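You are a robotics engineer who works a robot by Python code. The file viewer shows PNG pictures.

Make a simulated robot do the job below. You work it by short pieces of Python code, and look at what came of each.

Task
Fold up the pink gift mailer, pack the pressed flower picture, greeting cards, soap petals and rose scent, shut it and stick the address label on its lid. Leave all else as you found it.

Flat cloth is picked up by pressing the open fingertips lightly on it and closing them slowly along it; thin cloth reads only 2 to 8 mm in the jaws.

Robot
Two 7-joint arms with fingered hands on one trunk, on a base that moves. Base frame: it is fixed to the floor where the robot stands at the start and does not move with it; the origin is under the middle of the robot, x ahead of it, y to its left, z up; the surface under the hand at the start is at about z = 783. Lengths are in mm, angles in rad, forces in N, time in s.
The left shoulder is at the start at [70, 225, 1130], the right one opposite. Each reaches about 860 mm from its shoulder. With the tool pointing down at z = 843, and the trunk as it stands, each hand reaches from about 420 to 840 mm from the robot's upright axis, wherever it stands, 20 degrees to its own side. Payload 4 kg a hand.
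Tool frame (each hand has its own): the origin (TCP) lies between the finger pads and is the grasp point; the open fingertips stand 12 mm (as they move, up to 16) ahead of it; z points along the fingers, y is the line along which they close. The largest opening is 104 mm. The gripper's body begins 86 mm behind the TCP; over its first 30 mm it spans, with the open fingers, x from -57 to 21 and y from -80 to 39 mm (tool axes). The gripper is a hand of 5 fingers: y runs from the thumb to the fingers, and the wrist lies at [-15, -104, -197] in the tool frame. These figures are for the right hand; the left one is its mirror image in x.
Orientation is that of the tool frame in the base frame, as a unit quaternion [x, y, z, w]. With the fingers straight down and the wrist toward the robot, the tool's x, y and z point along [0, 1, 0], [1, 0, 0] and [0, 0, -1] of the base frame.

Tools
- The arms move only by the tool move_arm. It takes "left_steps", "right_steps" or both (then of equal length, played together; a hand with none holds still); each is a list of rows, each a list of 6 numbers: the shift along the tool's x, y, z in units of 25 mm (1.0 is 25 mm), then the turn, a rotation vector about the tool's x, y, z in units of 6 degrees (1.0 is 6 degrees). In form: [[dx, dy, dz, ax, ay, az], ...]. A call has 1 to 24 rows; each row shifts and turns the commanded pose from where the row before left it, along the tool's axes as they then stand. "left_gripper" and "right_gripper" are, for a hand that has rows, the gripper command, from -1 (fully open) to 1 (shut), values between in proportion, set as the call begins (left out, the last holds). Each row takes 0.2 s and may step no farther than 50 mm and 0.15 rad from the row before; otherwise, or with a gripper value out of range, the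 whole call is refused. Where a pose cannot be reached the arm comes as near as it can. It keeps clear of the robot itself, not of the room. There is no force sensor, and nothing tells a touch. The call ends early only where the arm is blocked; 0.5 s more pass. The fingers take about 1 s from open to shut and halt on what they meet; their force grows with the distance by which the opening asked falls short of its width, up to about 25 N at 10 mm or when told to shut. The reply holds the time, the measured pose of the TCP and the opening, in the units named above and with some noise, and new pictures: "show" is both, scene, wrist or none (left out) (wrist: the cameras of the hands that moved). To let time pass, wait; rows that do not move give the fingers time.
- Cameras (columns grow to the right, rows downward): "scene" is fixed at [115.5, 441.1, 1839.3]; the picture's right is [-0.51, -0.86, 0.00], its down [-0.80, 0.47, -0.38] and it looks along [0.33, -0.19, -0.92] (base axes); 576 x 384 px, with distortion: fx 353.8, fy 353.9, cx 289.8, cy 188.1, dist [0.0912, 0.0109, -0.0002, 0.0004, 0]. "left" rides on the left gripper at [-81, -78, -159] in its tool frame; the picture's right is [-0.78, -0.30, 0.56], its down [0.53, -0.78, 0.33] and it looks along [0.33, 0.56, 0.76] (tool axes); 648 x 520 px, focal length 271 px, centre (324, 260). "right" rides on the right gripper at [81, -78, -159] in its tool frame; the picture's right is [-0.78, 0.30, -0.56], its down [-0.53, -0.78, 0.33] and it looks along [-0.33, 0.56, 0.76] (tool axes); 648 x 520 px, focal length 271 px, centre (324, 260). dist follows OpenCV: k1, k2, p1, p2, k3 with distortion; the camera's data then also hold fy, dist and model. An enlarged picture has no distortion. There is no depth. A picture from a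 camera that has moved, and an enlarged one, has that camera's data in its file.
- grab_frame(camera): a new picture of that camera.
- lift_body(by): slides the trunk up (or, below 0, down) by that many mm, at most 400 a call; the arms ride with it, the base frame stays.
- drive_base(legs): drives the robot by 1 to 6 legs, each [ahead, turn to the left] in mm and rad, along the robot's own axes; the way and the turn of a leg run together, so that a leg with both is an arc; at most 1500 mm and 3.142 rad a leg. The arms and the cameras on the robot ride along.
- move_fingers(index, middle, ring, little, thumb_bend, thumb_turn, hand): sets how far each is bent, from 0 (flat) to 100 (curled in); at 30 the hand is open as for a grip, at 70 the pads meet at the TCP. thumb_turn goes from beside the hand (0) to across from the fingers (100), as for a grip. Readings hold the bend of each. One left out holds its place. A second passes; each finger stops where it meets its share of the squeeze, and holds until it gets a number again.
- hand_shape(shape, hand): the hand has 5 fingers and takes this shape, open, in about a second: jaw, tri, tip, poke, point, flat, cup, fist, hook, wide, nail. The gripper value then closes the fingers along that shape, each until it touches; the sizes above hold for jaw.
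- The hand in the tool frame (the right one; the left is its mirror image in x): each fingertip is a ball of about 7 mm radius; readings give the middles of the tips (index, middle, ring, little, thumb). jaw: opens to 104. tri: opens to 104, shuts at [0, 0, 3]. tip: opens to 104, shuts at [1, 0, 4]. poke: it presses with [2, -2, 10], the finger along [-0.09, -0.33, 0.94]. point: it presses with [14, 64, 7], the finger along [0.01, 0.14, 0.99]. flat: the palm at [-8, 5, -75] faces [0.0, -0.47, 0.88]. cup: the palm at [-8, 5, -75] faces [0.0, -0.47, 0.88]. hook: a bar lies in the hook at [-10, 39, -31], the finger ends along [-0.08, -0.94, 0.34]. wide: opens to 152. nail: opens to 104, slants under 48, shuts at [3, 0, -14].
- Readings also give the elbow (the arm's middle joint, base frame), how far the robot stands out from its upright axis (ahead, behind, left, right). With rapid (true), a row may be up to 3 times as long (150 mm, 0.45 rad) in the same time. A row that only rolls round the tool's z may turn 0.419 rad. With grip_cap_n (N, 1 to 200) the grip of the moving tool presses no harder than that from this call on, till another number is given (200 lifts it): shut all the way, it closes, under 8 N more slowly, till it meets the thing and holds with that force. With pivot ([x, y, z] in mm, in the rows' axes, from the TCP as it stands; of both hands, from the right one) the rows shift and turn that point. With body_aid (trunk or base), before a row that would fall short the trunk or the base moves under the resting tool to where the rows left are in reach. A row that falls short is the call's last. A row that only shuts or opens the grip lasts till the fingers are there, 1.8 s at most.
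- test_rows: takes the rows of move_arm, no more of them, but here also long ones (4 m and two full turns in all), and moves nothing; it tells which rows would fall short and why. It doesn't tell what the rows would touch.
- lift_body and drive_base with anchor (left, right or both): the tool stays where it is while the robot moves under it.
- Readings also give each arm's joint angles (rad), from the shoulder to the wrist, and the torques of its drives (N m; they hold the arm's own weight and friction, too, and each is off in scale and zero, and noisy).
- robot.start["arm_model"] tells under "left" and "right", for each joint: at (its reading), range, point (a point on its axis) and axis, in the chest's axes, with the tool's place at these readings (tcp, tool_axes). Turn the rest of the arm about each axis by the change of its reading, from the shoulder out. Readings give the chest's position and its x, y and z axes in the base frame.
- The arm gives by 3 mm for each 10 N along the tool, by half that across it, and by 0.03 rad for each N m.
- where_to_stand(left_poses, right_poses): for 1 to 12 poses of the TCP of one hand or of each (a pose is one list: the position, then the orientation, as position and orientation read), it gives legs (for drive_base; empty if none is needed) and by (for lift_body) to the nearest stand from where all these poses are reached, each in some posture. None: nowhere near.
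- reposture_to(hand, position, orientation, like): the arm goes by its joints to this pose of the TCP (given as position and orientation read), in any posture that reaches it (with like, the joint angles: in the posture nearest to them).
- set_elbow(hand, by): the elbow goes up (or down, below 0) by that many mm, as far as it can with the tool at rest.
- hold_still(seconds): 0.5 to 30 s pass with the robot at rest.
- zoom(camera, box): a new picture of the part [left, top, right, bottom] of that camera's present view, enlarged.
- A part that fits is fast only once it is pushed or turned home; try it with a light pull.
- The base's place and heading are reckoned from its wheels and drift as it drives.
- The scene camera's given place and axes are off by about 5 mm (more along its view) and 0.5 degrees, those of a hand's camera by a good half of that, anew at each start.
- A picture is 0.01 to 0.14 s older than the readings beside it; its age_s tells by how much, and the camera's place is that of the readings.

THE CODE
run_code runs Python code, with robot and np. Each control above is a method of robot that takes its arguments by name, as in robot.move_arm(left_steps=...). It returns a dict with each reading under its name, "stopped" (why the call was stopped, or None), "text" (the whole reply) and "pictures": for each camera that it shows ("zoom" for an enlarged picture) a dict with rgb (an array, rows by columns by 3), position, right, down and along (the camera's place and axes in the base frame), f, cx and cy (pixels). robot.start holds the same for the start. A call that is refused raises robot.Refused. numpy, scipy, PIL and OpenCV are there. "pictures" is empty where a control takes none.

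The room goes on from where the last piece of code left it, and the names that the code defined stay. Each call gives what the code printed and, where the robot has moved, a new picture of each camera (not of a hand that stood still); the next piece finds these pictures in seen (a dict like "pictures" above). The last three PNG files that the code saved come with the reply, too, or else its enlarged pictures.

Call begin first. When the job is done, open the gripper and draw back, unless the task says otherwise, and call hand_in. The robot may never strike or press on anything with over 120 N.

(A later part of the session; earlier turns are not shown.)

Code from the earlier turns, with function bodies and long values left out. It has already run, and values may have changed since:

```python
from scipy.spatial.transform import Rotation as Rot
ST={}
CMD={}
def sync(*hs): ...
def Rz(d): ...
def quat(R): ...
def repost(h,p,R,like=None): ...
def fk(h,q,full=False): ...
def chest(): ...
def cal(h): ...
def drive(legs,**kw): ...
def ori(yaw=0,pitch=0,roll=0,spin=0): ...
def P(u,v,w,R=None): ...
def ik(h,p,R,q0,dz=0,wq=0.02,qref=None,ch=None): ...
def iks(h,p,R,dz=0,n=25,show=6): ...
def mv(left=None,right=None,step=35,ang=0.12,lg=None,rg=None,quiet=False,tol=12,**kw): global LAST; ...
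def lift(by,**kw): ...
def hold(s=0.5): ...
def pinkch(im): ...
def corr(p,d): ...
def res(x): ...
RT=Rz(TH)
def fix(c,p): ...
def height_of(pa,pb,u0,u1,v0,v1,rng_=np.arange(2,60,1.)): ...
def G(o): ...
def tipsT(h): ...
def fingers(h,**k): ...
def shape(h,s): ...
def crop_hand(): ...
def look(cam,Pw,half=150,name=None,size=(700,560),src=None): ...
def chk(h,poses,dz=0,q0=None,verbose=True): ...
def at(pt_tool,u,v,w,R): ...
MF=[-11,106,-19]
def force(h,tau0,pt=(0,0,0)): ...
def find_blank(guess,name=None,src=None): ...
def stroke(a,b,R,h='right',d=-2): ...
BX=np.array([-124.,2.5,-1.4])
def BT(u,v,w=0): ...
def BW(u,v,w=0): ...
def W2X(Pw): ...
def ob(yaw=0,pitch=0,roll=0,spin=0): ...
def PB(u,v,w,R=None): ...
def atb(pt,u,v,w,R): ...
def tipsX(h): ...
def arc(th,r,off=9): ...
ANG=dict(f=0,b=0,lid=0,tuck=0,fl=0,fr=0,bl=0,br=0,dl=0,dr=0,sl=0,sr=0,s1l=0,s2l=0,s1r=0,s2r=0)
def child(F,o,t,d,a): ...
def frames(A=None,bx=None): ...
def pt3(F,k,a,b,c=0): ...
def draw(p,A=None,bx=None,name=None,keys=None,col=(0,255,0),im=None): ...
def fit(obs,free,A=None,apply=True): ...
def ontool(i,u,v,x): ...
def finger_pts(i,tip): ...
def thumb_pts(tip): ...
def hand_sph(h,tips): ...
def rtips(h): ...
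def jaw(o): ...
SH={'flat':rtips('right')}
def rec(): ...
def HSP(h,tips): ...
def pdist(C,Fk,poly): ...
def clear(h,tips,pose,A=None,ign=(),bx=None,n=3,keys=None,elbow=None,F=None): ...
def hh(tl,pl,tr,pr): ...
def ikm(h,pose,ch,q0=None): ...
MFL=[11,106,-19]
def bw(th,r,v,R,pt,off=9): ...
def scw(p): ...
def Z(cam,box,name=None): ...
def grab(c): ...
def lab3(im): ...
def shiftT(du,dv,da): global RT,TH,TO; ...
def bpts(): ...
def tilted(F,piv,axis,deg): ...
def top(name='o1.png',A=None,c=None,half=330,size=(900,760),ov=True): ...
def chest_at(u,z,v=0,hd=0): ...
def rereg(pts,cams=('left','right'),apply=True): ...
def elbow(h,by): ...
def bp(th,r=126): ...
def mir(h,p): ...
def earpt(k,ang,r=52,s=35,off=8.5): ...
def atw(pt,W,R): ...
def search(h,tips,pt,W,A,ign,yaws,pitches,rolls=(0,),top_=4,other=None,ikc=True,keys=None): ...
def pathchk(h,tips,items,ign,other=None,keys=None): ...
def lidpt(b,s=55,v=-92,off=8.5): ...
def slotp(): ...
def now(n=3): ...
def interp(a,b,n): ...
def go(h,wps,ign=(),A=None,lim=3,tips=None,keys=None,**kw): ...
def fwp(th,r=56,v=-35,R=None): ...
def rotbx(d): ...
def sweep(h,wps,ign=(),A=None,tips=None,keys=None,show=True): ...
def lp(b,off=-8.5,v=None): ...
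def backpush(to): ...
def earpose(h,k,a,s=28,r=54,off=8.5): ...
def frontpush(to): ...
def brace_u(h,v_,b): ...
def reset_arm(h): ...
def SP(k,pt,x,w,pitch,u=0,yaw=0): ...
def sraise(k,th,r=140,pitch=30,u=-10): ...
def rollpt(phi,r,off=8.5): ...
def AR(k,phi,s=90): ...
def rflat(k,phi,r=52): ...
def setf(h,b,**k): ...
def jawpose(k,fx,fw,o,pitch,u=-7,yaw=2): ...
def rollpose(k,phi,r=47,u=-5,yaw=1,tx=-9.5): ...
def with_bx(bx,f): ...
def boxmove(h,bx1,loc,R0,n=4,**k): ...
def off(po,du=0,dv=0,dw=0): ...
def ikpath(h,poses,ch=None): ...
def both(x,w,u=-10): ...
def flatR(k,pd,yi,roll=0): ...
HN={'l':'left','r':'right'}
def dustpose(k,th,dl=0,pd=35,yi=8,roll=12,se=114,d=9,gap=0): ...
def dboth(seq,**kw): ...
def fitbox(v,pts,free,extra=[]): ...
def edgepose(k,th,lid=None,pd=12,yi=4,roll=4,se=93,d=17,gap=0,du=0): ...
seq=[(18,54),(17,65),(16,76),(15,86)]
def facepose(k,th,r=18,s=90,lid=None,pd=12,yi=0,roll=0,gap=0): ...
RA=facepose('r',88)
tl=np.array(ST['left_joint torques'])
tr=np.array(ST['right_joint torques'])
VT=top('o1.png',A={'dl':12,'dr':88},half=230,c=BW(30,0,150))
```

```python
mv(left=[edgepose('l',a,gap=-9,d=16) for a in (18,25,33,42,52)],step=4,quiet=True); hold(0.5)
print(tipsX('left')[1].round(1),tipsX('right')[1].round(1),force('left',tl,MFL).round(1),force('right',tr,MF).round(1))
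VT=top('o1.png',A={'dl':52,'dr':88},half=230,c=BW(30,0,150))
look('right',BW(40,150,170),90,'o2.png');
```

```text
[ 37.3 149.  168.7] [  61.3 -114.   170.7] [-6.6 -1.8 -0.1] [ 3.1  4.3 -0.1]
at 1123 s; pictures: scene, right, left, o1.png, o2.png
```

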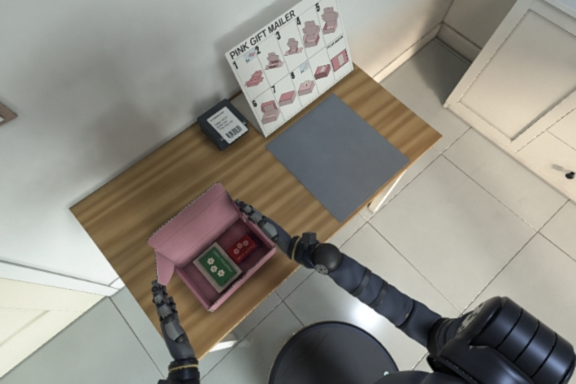

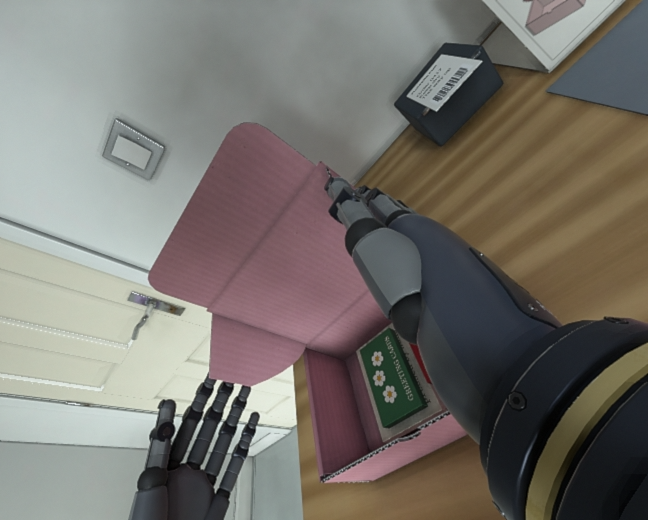

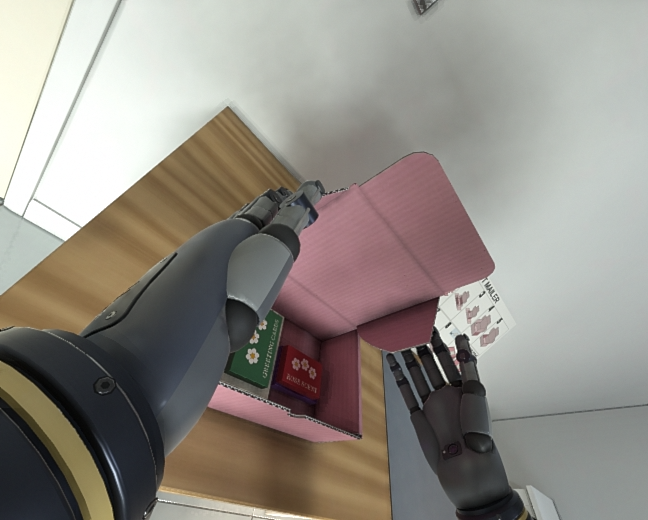

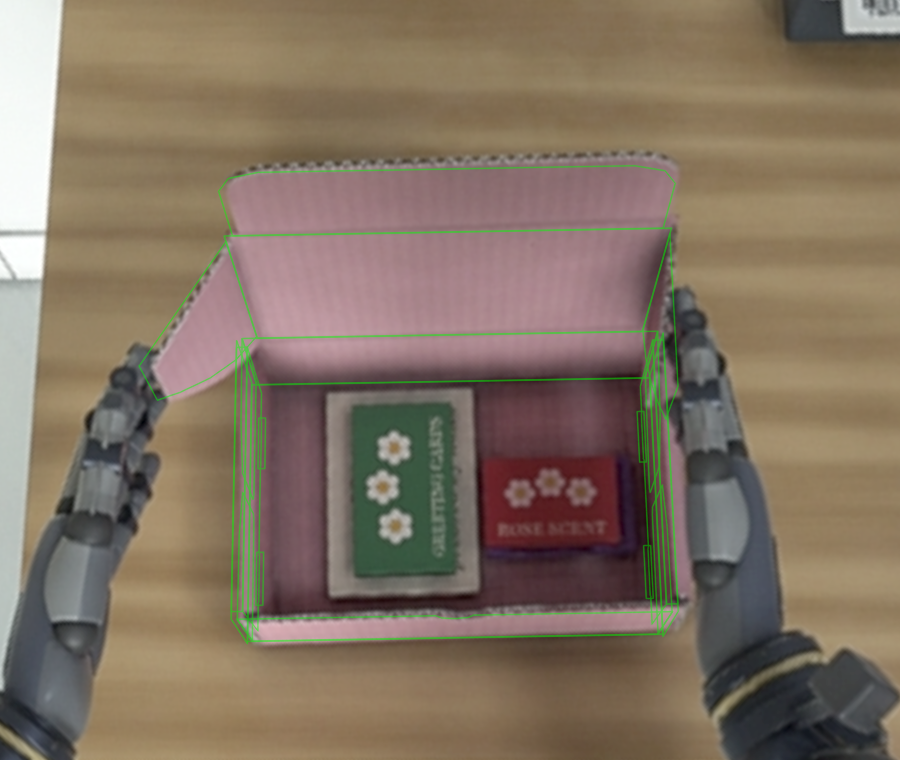

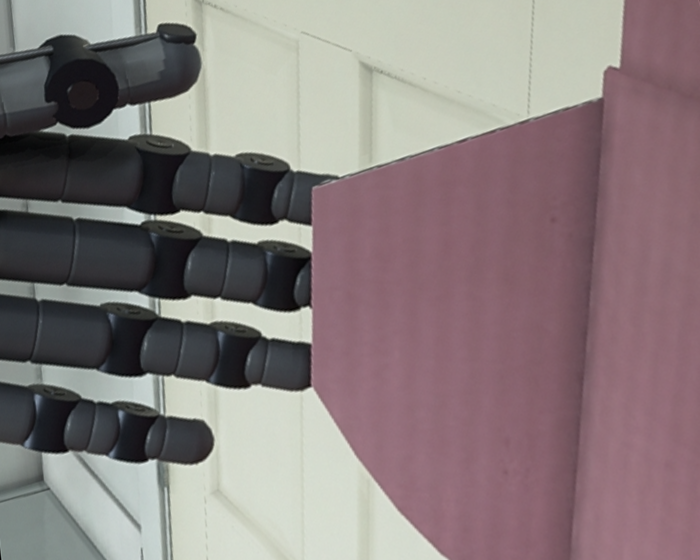

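```python
mv(left=[edgepose('l',a,gap=-8,d=16) for a in (62,72,80,86)],step=4,quiet=True); hold(0.5)
print(tipsX('left')[1].round(1),tipsX('right')[1].round(1),force('left',tl,MFL).round(1),force('right',tr,MF).round(1))
VT=top('o1.png',A={'dl':95,'dr':92},half=200,c=BW(30,0,150))
look('right',BW(40,110,150),100,'o2.png'); look('left',BW(40,-110,150),100,'o3.png');
```

```text
[ 24.5 111.6 168.1] [  61.6 -113.8  170.9] [-7.4 -0.9  0.8] [ 6.   5.4 -0.7]
at 1126 s; pictures: scene, right, left, o1.png, o2.png, o3.png
```

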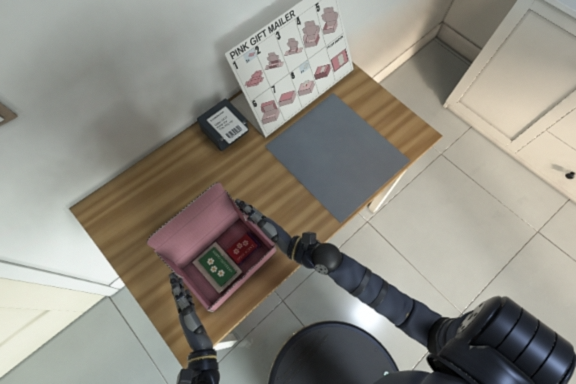

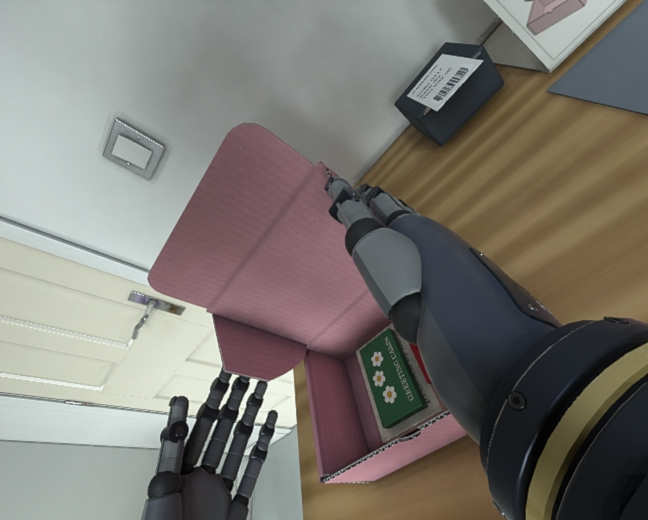

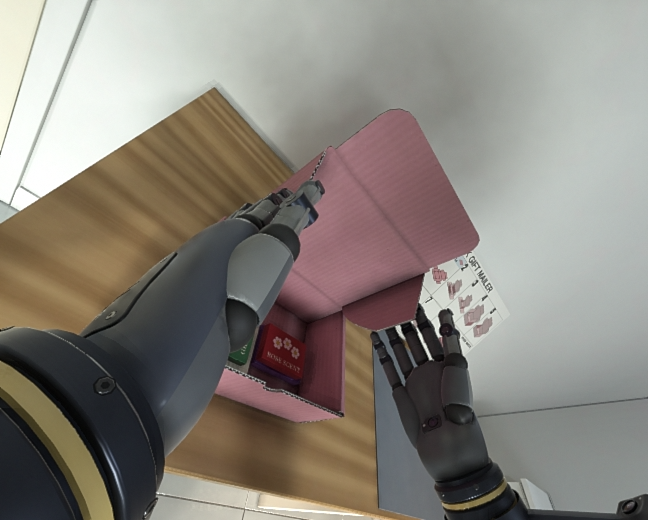

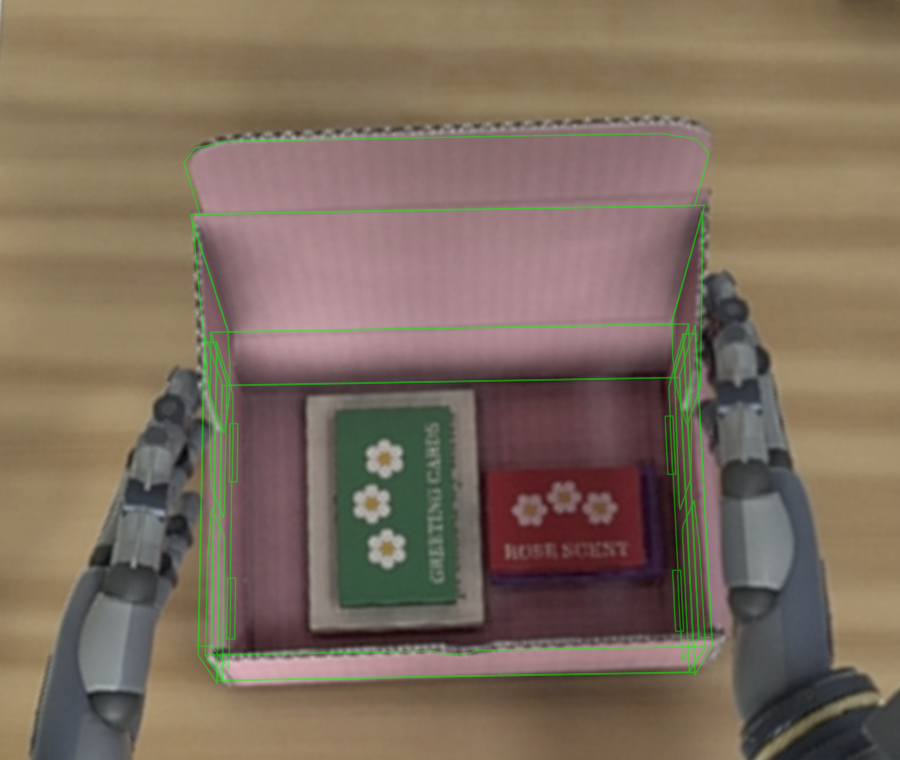

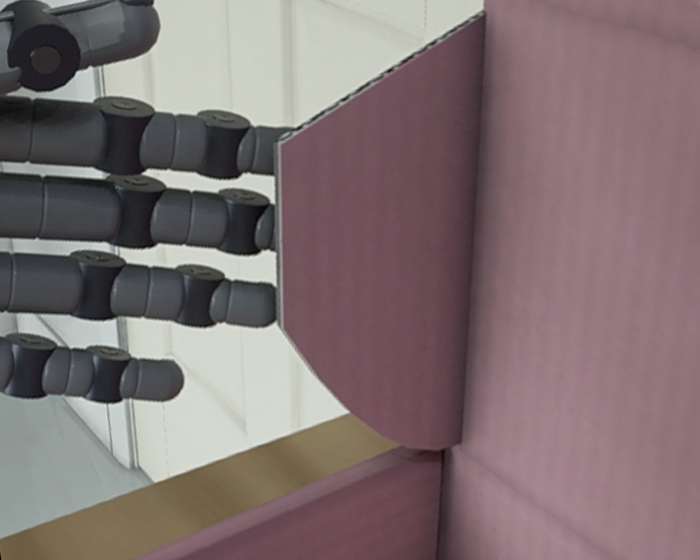

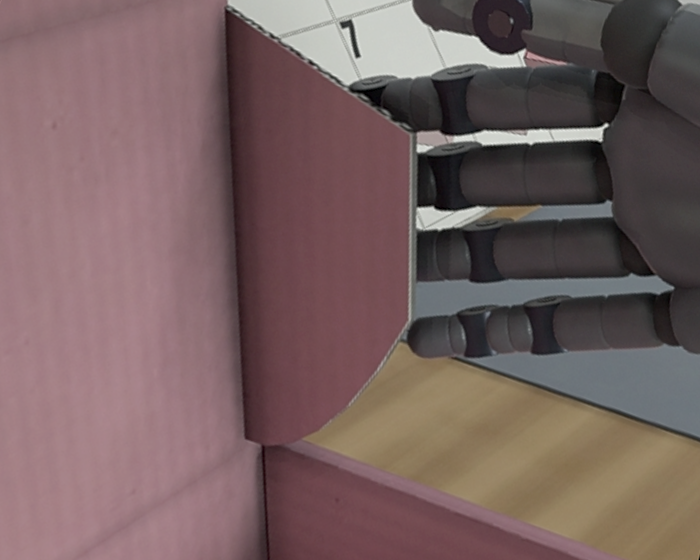

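```python
mv(left=[off(CMD['left'],0,20,0),off(CMD['left'],6,42,0),off(CMD['left'],10,62,0)],right=[off(CMD['right'],0,-20,0),off(CMD['right'],6,-42,0),off(CMD['right'],4,-58,0)],step=7,quiet=True); hold(0.7); sync()
VT=top('o1.png',half=220,c=BW(30,0,150),ov=False)
```

```text
at 1129 s; pictures: scene, right, left, o1.png
```

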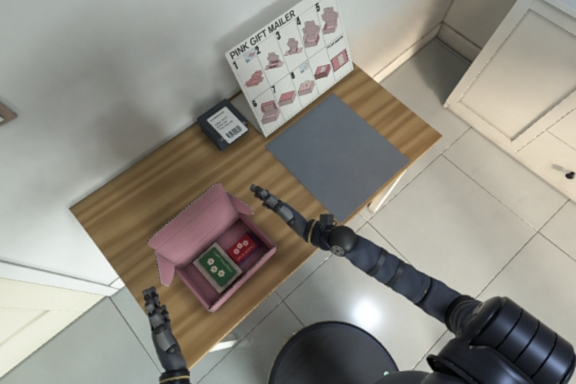

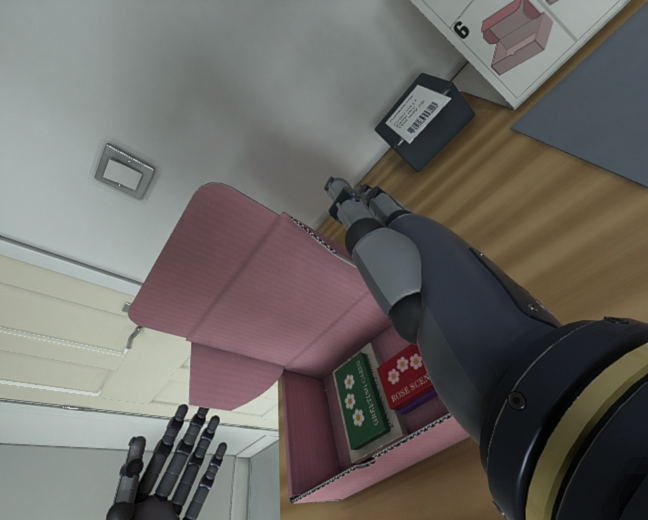

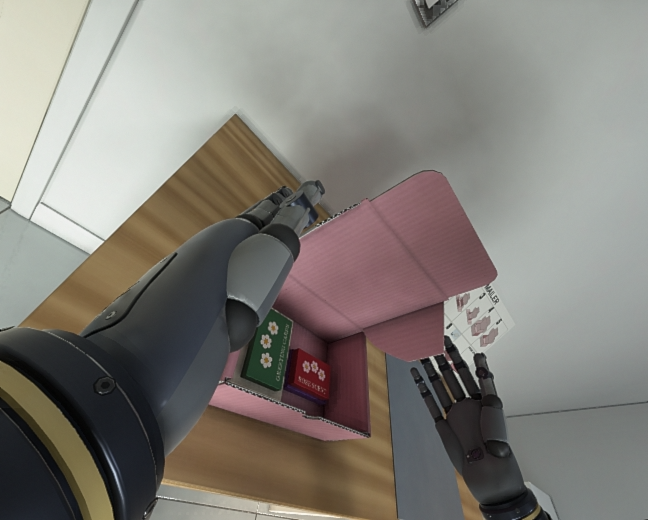

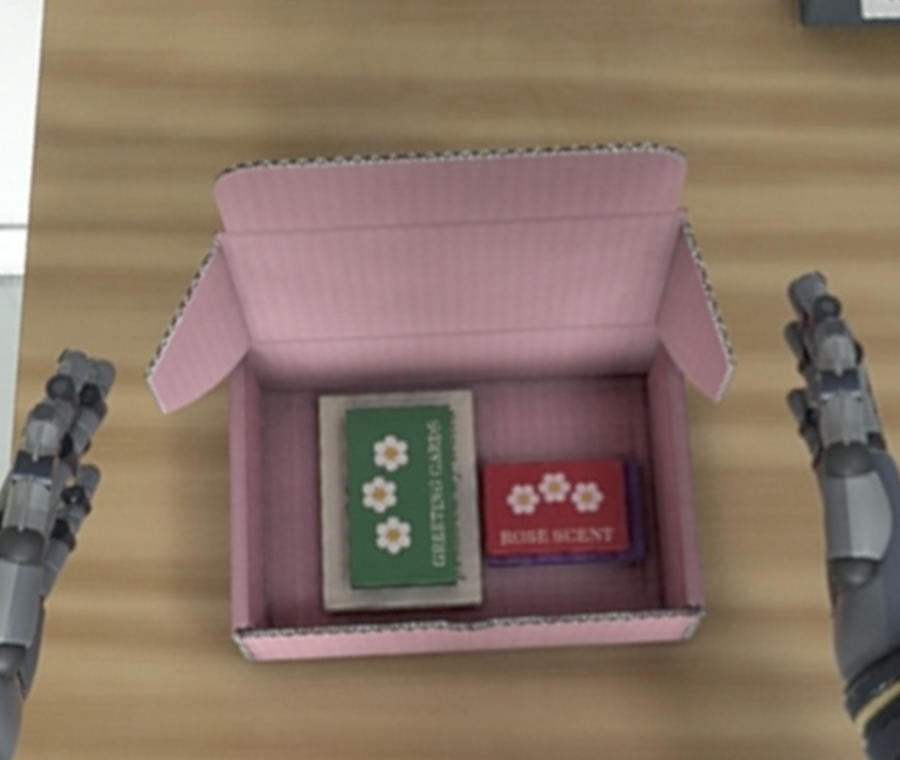

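```python
fitbox(VT,[(253,660),(690,640),(233,635),(705,609),(218,233),(685,210),(147,377),(735,364)],['U','V','Y','lid','dl','dr'])
def hp(k,th,lid,gap=0): 
    return facepose(k,th,r=46,s=111,lid=lid,pd=float(np.interp(lid,[0,55],[42,55])),yi=float(np.interp(lid,[0,55],[6,0])),roll=float(np.interp(lid,[0,55],[12,18])),gap=gap)
for th,lid in ((60,1),(80,1),(92,1),(92,20),(92,40),(92,56)):
    po=hp('l',th,lid); print(th,lid,W2X(po[0]+po[1]@MFL).round(),clear('left',SH['flat'],po,{'dl':th,'dr':th,'lid':lid},ign=[('middle2','dl')],n=4))
for k in 'lr': ikpath(HN[k],[hp(k,60,1,25),hp(k,92,1),hp(k,92,30),hp(k,92,56)])
```

```text
{'U': -45.1, 'V': 21.2, 'Y': 3.0, 'lid': 1.0, 'dl': 57.5, 'dr': 73.6} res [-1.3 -0.  -2.7 -2.8  3.7  0.6 -1.6  2.2  1.1 -1.2  0.7 -1.6 -0.9  1.6  0.4  1.3]
60 1 [ 45. 137. 191.] [(-6, 'ring2', 'dl'), (34, 'index2', 'lid'), (39, 'index2', 'tuck'), (95, 'ring2', 's1l')]
80 1 [ 37. 123. 191.] [(1, 'ring2', 'dl'), (31, 'index2', 'lid'), (36, 'index2', 'tuck'), (93, 'ring2', 's1l')]
92 1 [ 34. 114. 191.] [(2, 'index2', 'dl'), (31, 'index2', 'lid'), (34, 'index2', 'tuck'), (93, 'ring2', 's1l')]
92 20 [  0. 114. 170.] [(1, 'index2', 'dl'), (22, 'index2', 'lid'), (25, 'thumb2', 'tuck'), (74, 'ring2', 's1l')]
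92 40 [-26. 114. 138.] [(2, 'index2', 'dl'), (16, 'index2', 'lid'), (19, 'thumb2', 'tuck'), (43, 'ring2', 's1l')]
92 56 [-38. 114. 106.] [(2, 'index2', 'dl'), (13, 'ring2', 's1l'), (13, 'ring2', 'sl'), (14, 'ring2', 's2l')]
[0.26, 0.5, -0.29, 1.98, 0.99, -1.09, 1.67] 0.0 0.53
[0.23, 0.42, -0.36, 2.06, 0.83, -1.11, 1.77] 0.0 0.45
[0.12, 0.43, -0.35, 2.13, 0.84, -1.13, 1.84] 0.0 0.39
[0.04, 0.43, -0.35, 2.07, 0.87, -1.09, 1.83] 0.0 0.44
[0.22, 0.63, -0.16, 1.91, 1.24, -1.09, 1.48] 0.0 0.61
[0.18, 0.57, -0.21, 2.03, 1.1, -1.09, 1.6] 0.0 0.49
[0.06, 0.59, -0.19, 2.09, 1.11, -1.11, 1.67] 0.0 0.43
[-0.02, 0.58, -0.19, 2.03, 1.14, -1.08, 1.65] 0.0 0.48
at 1129 s; pictures: none, as the robot has not moved
```

```python
mv(left=hp('l',58,1,28),right=hp('r',72,1,28),step=12,quiet=True); hold(0.5); sync()
mv(left=[hp('l',58,1,6),hp('l',72,1,0),hp('l',82,1,-2),hp('l',91,1,-4)],right=[hp('r',72,1,14),hp('r',72,1,0),hp('r',82,1,-2),hp('r',91,1,-4)],step=4); hold(0.5)
print(tipsX('left')[:3].round(1).tolist(),tipsX('right')[:3].round(1).tolist())
VT=top('o1.png',A={'dl':92,'dr':92},half=200,c=BW(30,0,150))
look('right',BW(40,110,140),100,'o2.png'); look('left',BW(40,-110,140),100,'o3.png');
```

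```text
left T [-82.2  90.4 265.4] err [0.8 0.9 1.4] ang 0.2 open 0.0 q [0.21, 0.33, -0.3, 2.07, 0.8, -1.18, 1.72]
right T [-74.5 -51.2 264.4] err [ 1.3 -0.7  0.4] ang 0.2 open 95.9 q [0.19, 0.56, -0.22, 2.03, 1.09, -1.1, 1.61]
[[44.8, 115.2, 215.4], [35.4, 112.2, 191.7], [12.9, 116.8, 182.1]] [[42.8, -113.9, 216.1], [35.9, -111.9, 191.8], [15.1, -116.8, 181.5]]
at 1136 s; pictures: scene, right, left, o1.png, o2.png, o3.png
```

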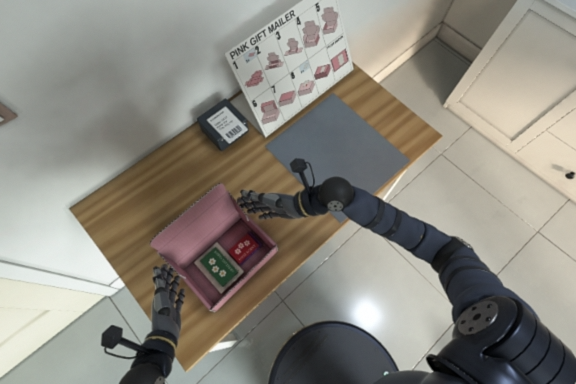

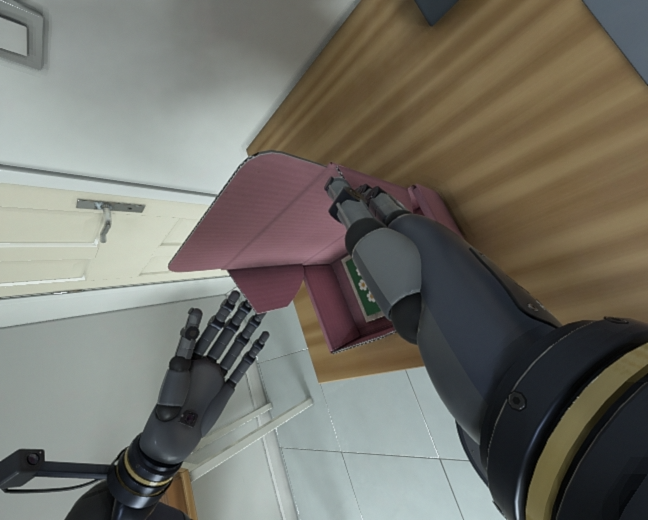

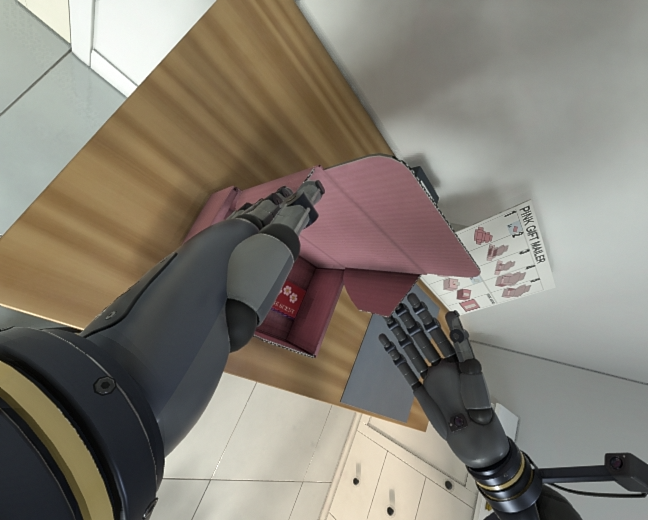

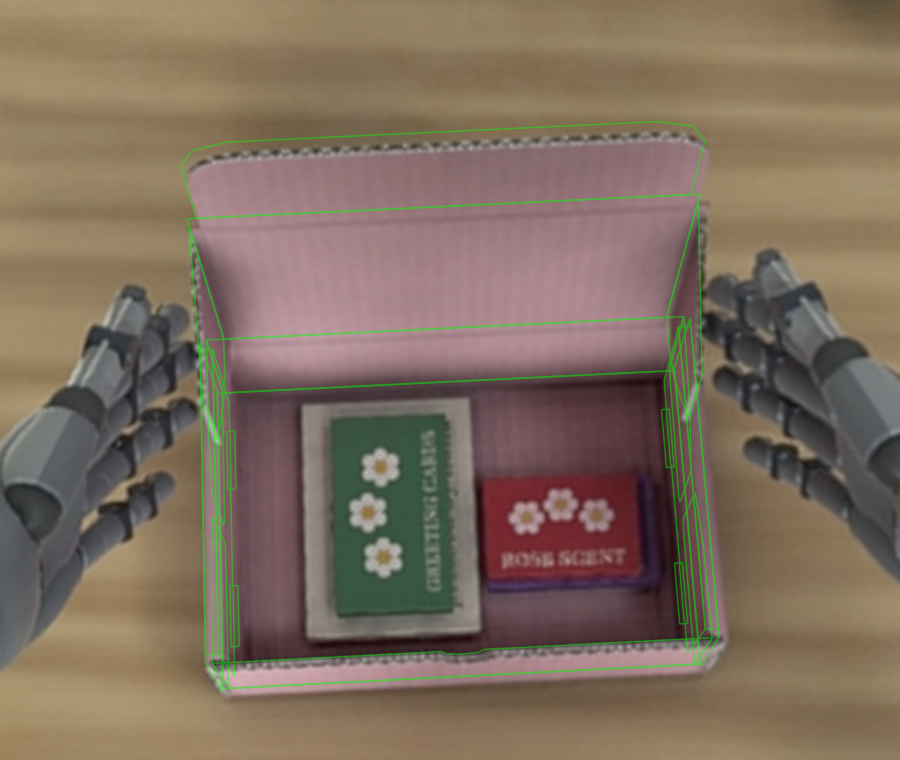

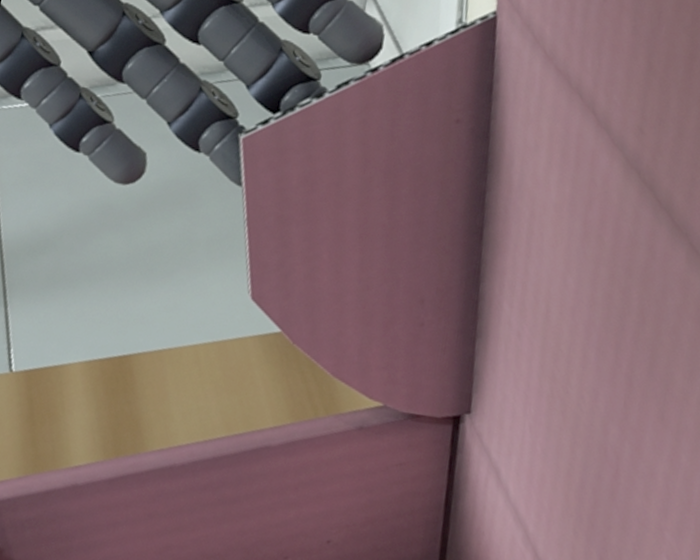

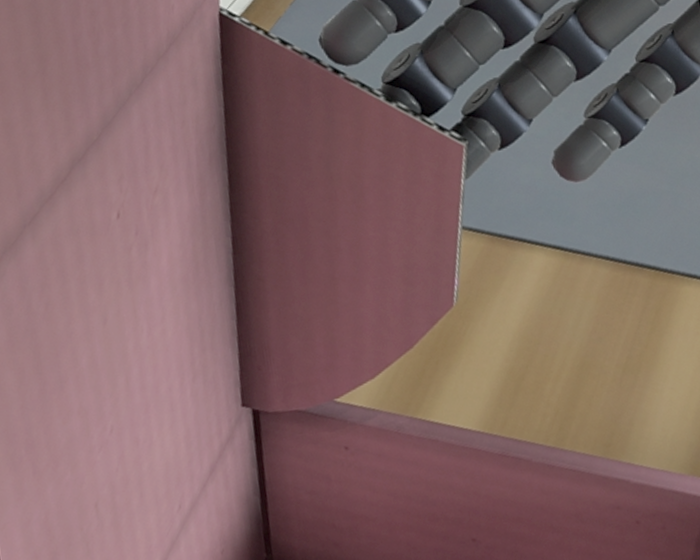

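```python
seq=(6,12,18,24,30)
mv(left=[hp('l',91,a,-4) for a in seq],right=[hp('r',91,a,-4) for a in seq],step=5); hold(0.5)
VT=top('o1.png',A={'dl':92,'dr':92,'lid':30},half=200,c=BW(0,0,120))
look('right',BW(20,110,110),110,'o2.png'); look('left',BW(20,-110,110),110,'o3.png');
```

```text
left T [-119.5   87.9  239.9] err [ 1.9 -0.9  2.5] ang 0.1 open 0.0 q [0.1, 0.34, -0.29, 2.13, 0.81, -1.22, 1.78]
right T [-113.8  -54.1  235.8] err [ 0.3 -0.3 -1.6] ang 0.5 open 95.9 q [0.07, 0.59, -0.2, 2.09, 1.1, -1.12, 1.68]
at 1139 s; pictures: scene, right, left, o1.png, o2.png, o3.png
```

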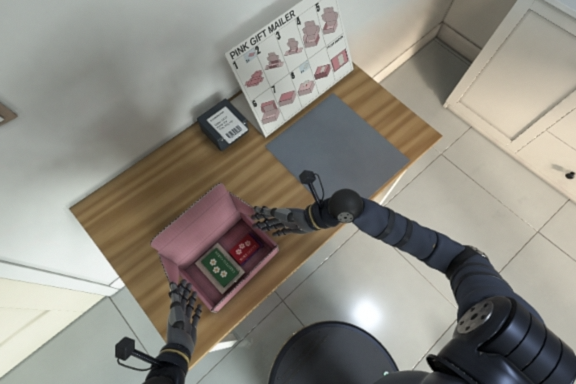

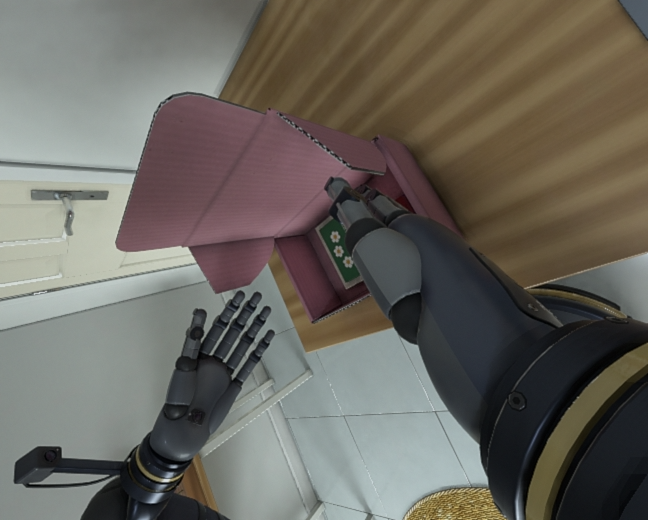

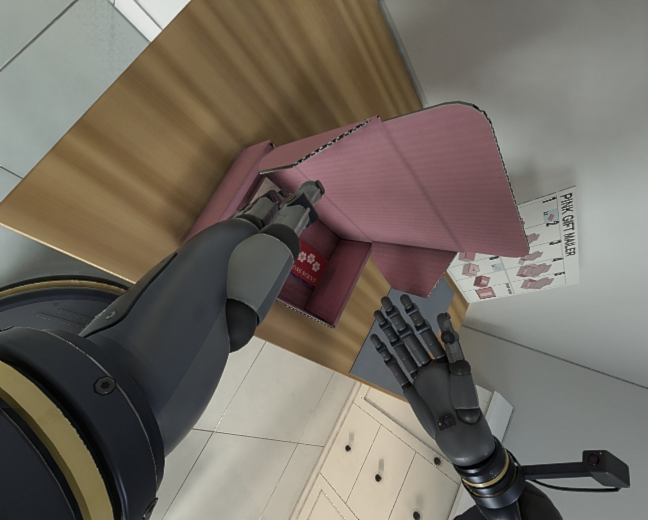

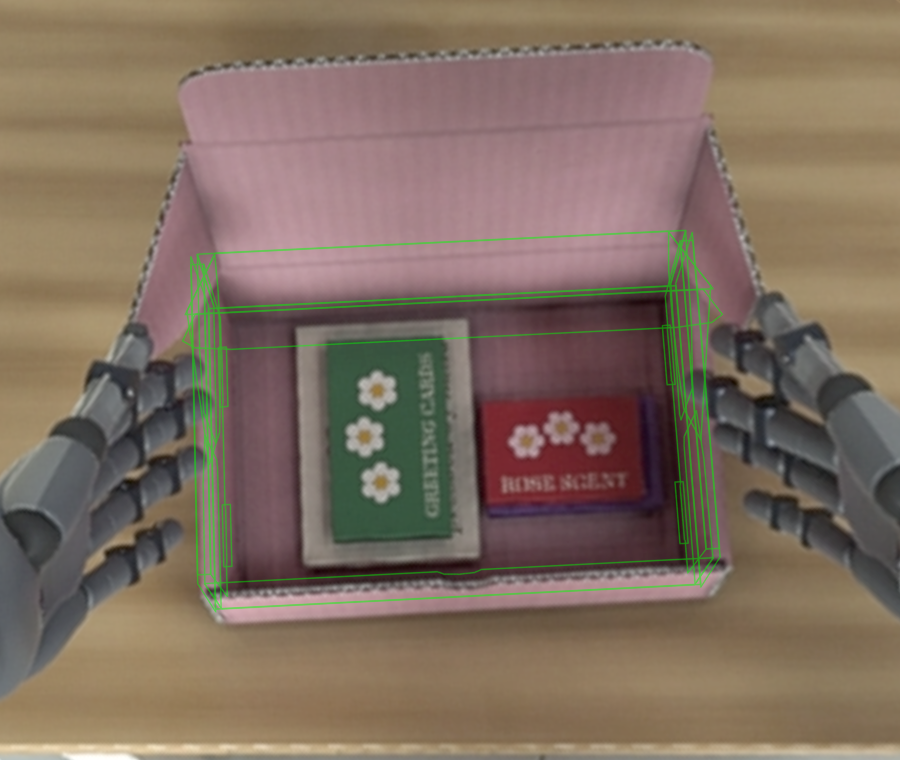

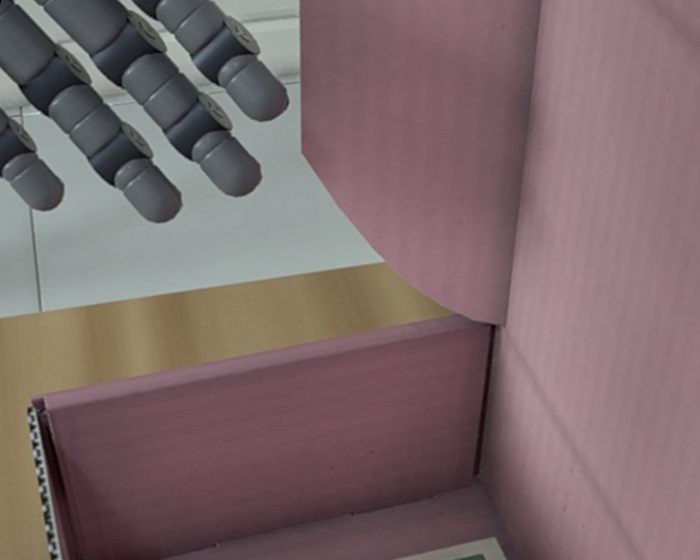

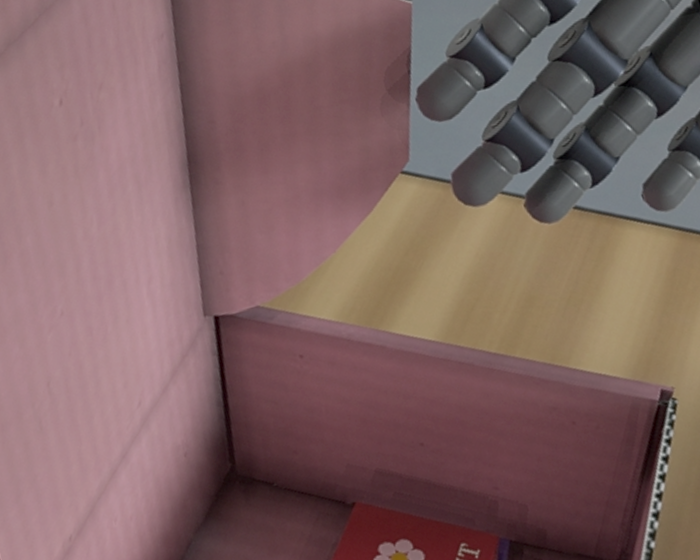

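```python
print(ST['left_bend'],ST['right_bend'],ST['right_fingertips'])
mv(left=[off(CMD['left'],-25,20,0),off(CMD['left'],-30,90,30)],right=[off(CMD['right'],-25,-20,0),off(CMD['right'],-30,-90,30)],step=15,quiet=True); hold(0.7); sync()
VT=top('o1.png',half=220,c=BW(30,0,150),ov=False)
def cpose(k,vt,lid=0,tilt=20,o=41,s=112,back=8.6,roll=0):
    """jaw over the lid's corner; vt = |v| of the thumb tip; fingers 'back' behind the lid plane"""
    sg=1 if k=='l' else -1; F=frames({'lid':lid}); o_,M=F['lid']   # M cols: a (up the lid), b (v), c (inner normal)
    a,b,c=M.T; y=-c; t=np.radians(tilt); z=-sg*b*np.cos(t)-a*np.sin(t)
    R=np.c_[np.cross(y,z),y,z]
    if roll: R=Rot.from_rotvec(-b*np.radians(roll)).as_matrix()@R
    J=jaw(o); th=mir(HN[k],J[4]); D=J[0][1]-J[4][1]
    return atw(th,pt3(F,'lid',s,sg*vt,D-back),R)
c,C=chest()
for tilt in (0,20,35):
    print('tilt',tilt)
    for vt,lid in ((150,0),(112,0),(88,0),(110,25),(110,50)):
        po=cpose('l',vt,lid,tilt); r=ikm('left',po,chest(),ST['left_joint angles'])
        print(vt,lid,W2X(po[0]).round(),round(r[0],2),np.round(r[1],2).tolist())
```

```text
[0.0, 0.0, 0.0, 0.0, 32.0, 0.0] [0.0, 0.0, 0.0, 0.0, 70.0, 0.0] [[10.5, 96.7, -26.1], [-10.4, 104.2, -16.0], [-32.8, 98.0, -23.9], [-53.9, 76.5, -36.6], [39.6, 56.7, -47.1]]
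tilt 0
150 0 [ 63. 153. 192.] 0.48 [0.32, 0.08, 0.17, 1.22, 1.58, -1.1, 0.01]
112 0 [ 63. 115. 192.] 0.87 [0.8, 0.69, -1.37, 1.25, 0.47, 0.53, 2.13]
88 0 [ 63.  91. 192.] 0.92 [0.8, 0.65, -1.37, 1.25, 0.51, 0.49, 2.08]
110 25 [ 17. 113. 175.] 1.0 [0.55, 0.59, -1.11, 1.15, 0.31, 0.83, 1.75]
110 50 [-17. 113. 140.] 0.3 [0.38, -0.11, 0.5, 0.78, 1.76, -1.64, -1.24]
tilt 20
150 0 [ 64. 152. 193.] 0.7 [0.33, 0.3, -0.11, 1.43, 1.38, -0.94, 0.26]
112 0 [ 64. 114. 193.] 0.67 [0.33, 0.27, -0.19, 1.45, 1.33, -0.86, 0.32]
88 0 [ 64.  90. 193.] 0.65 [0.34, 0.25, -0.24, 1.46, 1.29, -0.82, 0.36]
110 25 [ 17. 112. 175.] 0.47 [0.12, 0.07, 0.04, 1.5, 1.58, -0.89, -0.45]
110 50 [-18. 112. 140.] 1.01 [0.36, 0.61, -0.97, 1.28, 0.31, 0.8, 1.09]
tilt 35
150 0 [ 64. 152. 193.] 0.83 [0.39, 0.43, -0.29, 1.55, 1.14, -0.92, 0.49]
112 0 [ 64. 114. 193.] 0.77 [0.41, 0.37, -0.35, 1.57, 1.05, -0.89, 0.57]
88 0 [ 64.  90. 193.] 0.73 [0.42, 0.33, -0.38, 1.57, 0.98, -0.88, 0.61]
110 25 [ 17. 112. 176.] 0.81 [0.37, 0.72, -0.83, 1.71, 0.97, -0.07, 0.65]
110 50 [-18. 112. 141.] 0.98 [0.19, 0.63, -0.81, 1.53, 0.44, 0.47, 0.74]
at 1142 s; pictures: scene, right, left, o1.png
```

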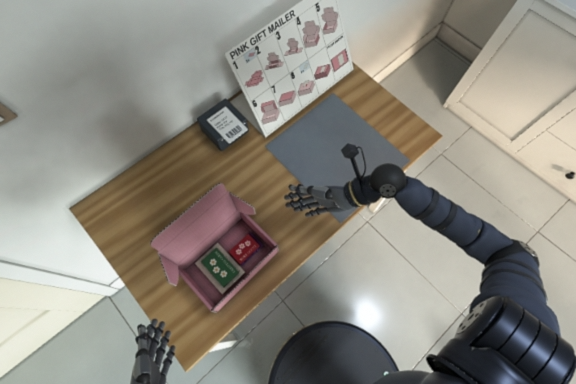

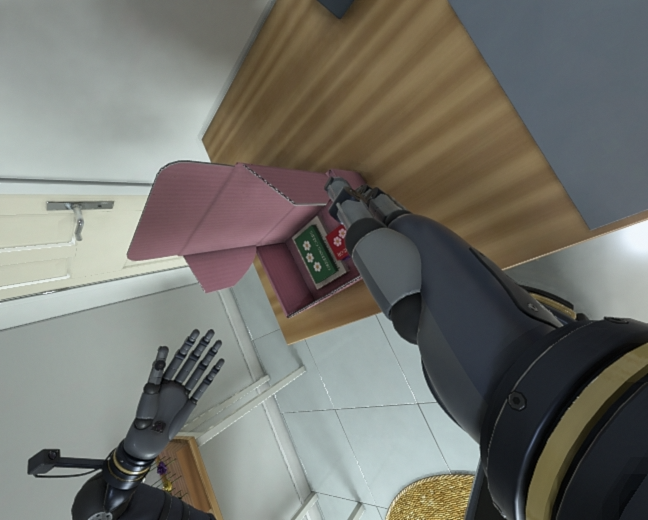

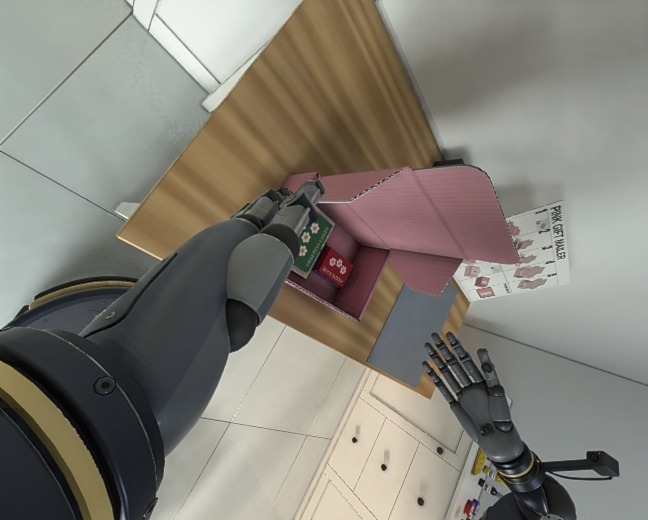

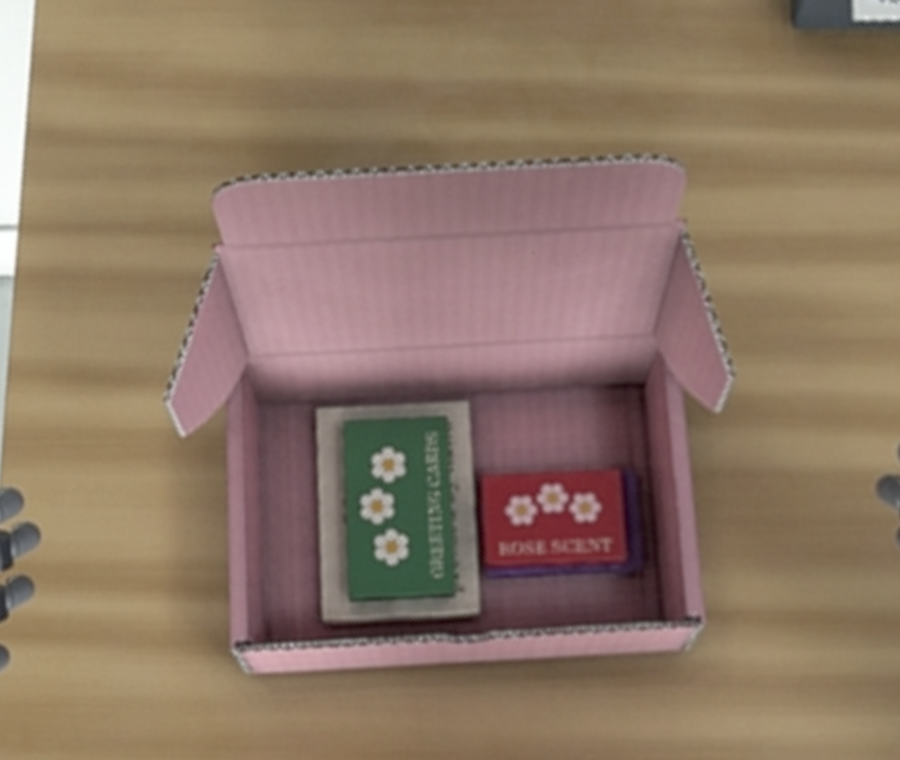

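```python
fitbox(VT,[(251,674),(689,651),(231,648),(704,620),(216,247),(685,222),(165,401),(734,372)],['U','V','Y','lid','dl','dr'])
def twopt(k,T,I,psi,o):
    """pose with thumb tip at world T and index tip toward world I; psi turns about the line (0: z most inward)"""
    h=HN[k]; sg=1 if k=='l' else -1; J=jaw(o); t=mir(h,J[4]); i=mir(h,J[0])
    e=(i-t)/np.linalg.norm(i-t); E=(I-T)/np.linalg.norm(I-T)
    z=np.array([0,0,1.]); z=z-e*(z@e); z/=np.linalg.norm(z)
    Zw=RT@Rz(BX[2])@np.array([0,-sg,0.]); Zw=Zw-E*(Zw@E); Zw/=np.linalg.norm(Zw); Zw=Rot.from_rotvec(E*np.radians(psi*sg)).apply(Zw)
    R=np.c_[E,Zw,np.cross(E,Zw)]@np.c_[e,z,np.cross(e,z)].T
    return atw(t,T,R)
def gp(k,lid,vt=115,psi=0,out=0,o=90,back=8.5):
    sg=1 if k=='l' else -1; F=frames({'lid':lid})
    T=pt3(F,'lid',108,sg*(vt+out),47); I=pt3(F,'lid',193,sg*(vt-26+out),-back)
    return twopt(k,T,I,psi,o)
for psi in (-30,-15,0,15,30):
    print('psi',psi)
    q=np.array(ST['left_joint angles'])
    for lid in (2,25,50):
        po=gp('l',lid,psi=psi); q,e,m,el=ik('left',*po,q,qref=q)
        print(lid,W2X(po[0]+po[1]@[15,-104,-197]).round(),round(m,2),np.round(q,2).tolist(),clear('left',jaw(90),po,{'lid':lid,'dl':90,'dr':90},ign=[('thumb2','dl'),('index2','tuck')],n=2))
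print(np.linalg.norm(jaw(90)[0]-jaw(90)[4]),np.linalg.norm([85,26,55.5]))
```

```text
{'U': -50.6, 'V': 17.6, 'Y': 3.4, 'lid': 0.9, 'dl': 66.2, 'dr': 73.2} res [-1.2 -0.7 -2.9 -3.5  4.4  1.7 -1.2  2.2  0.6 -1.8 -1.  -2.7 -0.3  0.9  1.3  3.7]
psi -30
2 [118. 289. 118.] 0.08 [0.76, -0.02, 0.42, 0.45, 1.75, -1.92, -0.95] [(8, 'index1', 'tuck'), (18, 'thumb1', 'dl')]
25 [ 99. 289. 130.] 0.02 [0.75, 0.02, 0.22, 0.45, 1.77, -1.99, -1.37] [(8, 'index1', 'tuck'), (18, 'thumb1', 'dl')]
50 [ 76. 289. 134.] 0.02 [0.75, 0.11, -0.23, 0.45, 1.92, -1.99, -1.91] [(8, 'index1', 'tuck'), (18, 'thumb1', 'dl')]
psi -15
2 [ 82. 311. 148.] 0.24 [0.77, -0.0, 0.38, 0.46, 1.69, -1.77, -1.12] [(5, 'index1', 'tuck'), (20, 'thumb1', 'dl')]
25 [ 54. 311. 144.] 0.06 [0.76, 0.01, 0.32, 0.41, 1.66, -1.95, -1.55] [(5, 'index1', 'tuck'), (20, 'thumb1', 'dl')]
50 [ 29. 311. 128.] 0.02 [0.62, 0.07, 0.02, 0.58, 1.85, -1.99, -1.97] [(5, 'index1', 'tuck'), (20, 'thumb1', 'dl')]
psi 0
2 [ 40. 321. 178.] 0.39 [0.61, -0.02, 0.29, 0.81, 1.72, -1.55, -1.09] [(1, 'index1', 'tuck'), (20, 'thumb1', 'dl')]
25 [  5. 321. 155.] 0.29 [0.48, -0.04, 0.3, 0.94, 1.77, -1.72, -1.45] [(1, 'index1', 'tuck'), (20, 'thumb1', 'dl')]
50 [-21. 321. 117.] 0.1 [0.42, -0.02, 0.28, 0.9, 1.77, -1.91, -1.96] [(1, 'index1', 'tuck'), (20, 'thumb1', 'dl')]
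psi 15
2 [ -4. 317. 206.] 0.37 [0.42, -0.03, 0.22, 1.19, 1.67, -1.3, -1.05] [(-2, 'index1', 'tuck'), (19, 'thumb1', 'dl')]
25 [-47. 317. 163.] 0.33 [0.29, -0.07, 0.28, 1.24, 1.79, -1.49, -1.5] [(-2, 'index1', 'tuck'), (19, 'thumb1', 'dl')]
50 [-70. 317. 102.] 0.25 [0.26, -0.07, 0.3, 1.09, 1.87, -1.75, -2.06] [(-2, 'index1', 'tuck'), (19, 'thumb1', 'dl')]
psi 30
2 [-47. 301. 229.] 1.05 [0.58, 0.68, -0.95, 1.47, 0.06, 0.43, 1.23] [(-6, 'index1', 'tuck'), (17, 'thumb1', 'dl')]
25 [-96. 301. 167.] 1.01 [0.32, 0.61, -0.76, 1.46, 0.0, 0.73, 0.79] [(-6, 'index1', 'tuck'), (17, 'thumb1', 'dl')]
50 [-117.  301.   85.] 0.8 [0.25, 0.48, -0.72, 1.21, -0.1, 1.21, 0.39] [(-6, 'index1', 'tuck'), (17, 'thumb1', 'dl')]
105.17604289951205 104.79145957567344
at 1142 s; pictures: none, as the robot has not moved
```

```python
shape('left','jaw'); shape('right','jaw')
GL=gp('l',1,psi=8,out=75,back=12); GR=gp('r',1,psi=8,out=75,back=12)
WL=[off(GL,-60,30,0),GL]; WR=[off(GR,-60,-30,0),GR]
sweep('left',WL,tips=jaw(90)); sweep('right',WR,tips=jaw(90))
ikpath('left',interp(CMD['left'],WL[0],4)+[GL]); ikpath('right',interp(CMD['right'],WR[0],4)+[GR])
```

```text
left [((52, 'middle2', 'dl'), 0.29, 284), ((48, 'thumb2', 'dl'), 0.6, 352)]
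right [((56, 'middle2', 'dr'), 0.37, 285), ((54, 'index2', 'tuck'), 0.38, 353)]
[-0.1, 0.51, 0.0, 2.11, 1.24, -0.95, 1.1] 0.0 0.4
[-0.05, 0.36, 0.08, 1.88, 1.56, -0.94, 0.32] 0.0 0.63
[0.1, 0.24, 0.18, 1.59, 1.81, -1.16, -0.38] 0.0 0.64
[0.32, 0.21, 0.21, 1.22, 1.95, -1.46, -0.94] 0.0 0.55
[0.52, 0.17, 0.16, 0.94, 1.9, -1.44, -1.04] 0.0 0.57
[-0.12, 0.63, 0.15, 1.96, 1.54, -1.01, 0.89] 0.0 0.55
[-0.0, 0.46, 0.22, 1.72, 1.75, -1.1, 0.19] 0.0 0.8
[0.19, 0.36, 0.26, 1.38, 1.92, -1.34, -0.43] 0.0 0.67
[0.46, 0.34, 0.26, 0.93, 1.99, -1.65, -0.99] 0.0 0.35
[0.7, 0.3, 0.18, 0.6, 1.92, -1.64, -1.13] 0.0 0.37
at 1144 s; pictures: scene, right, left
```

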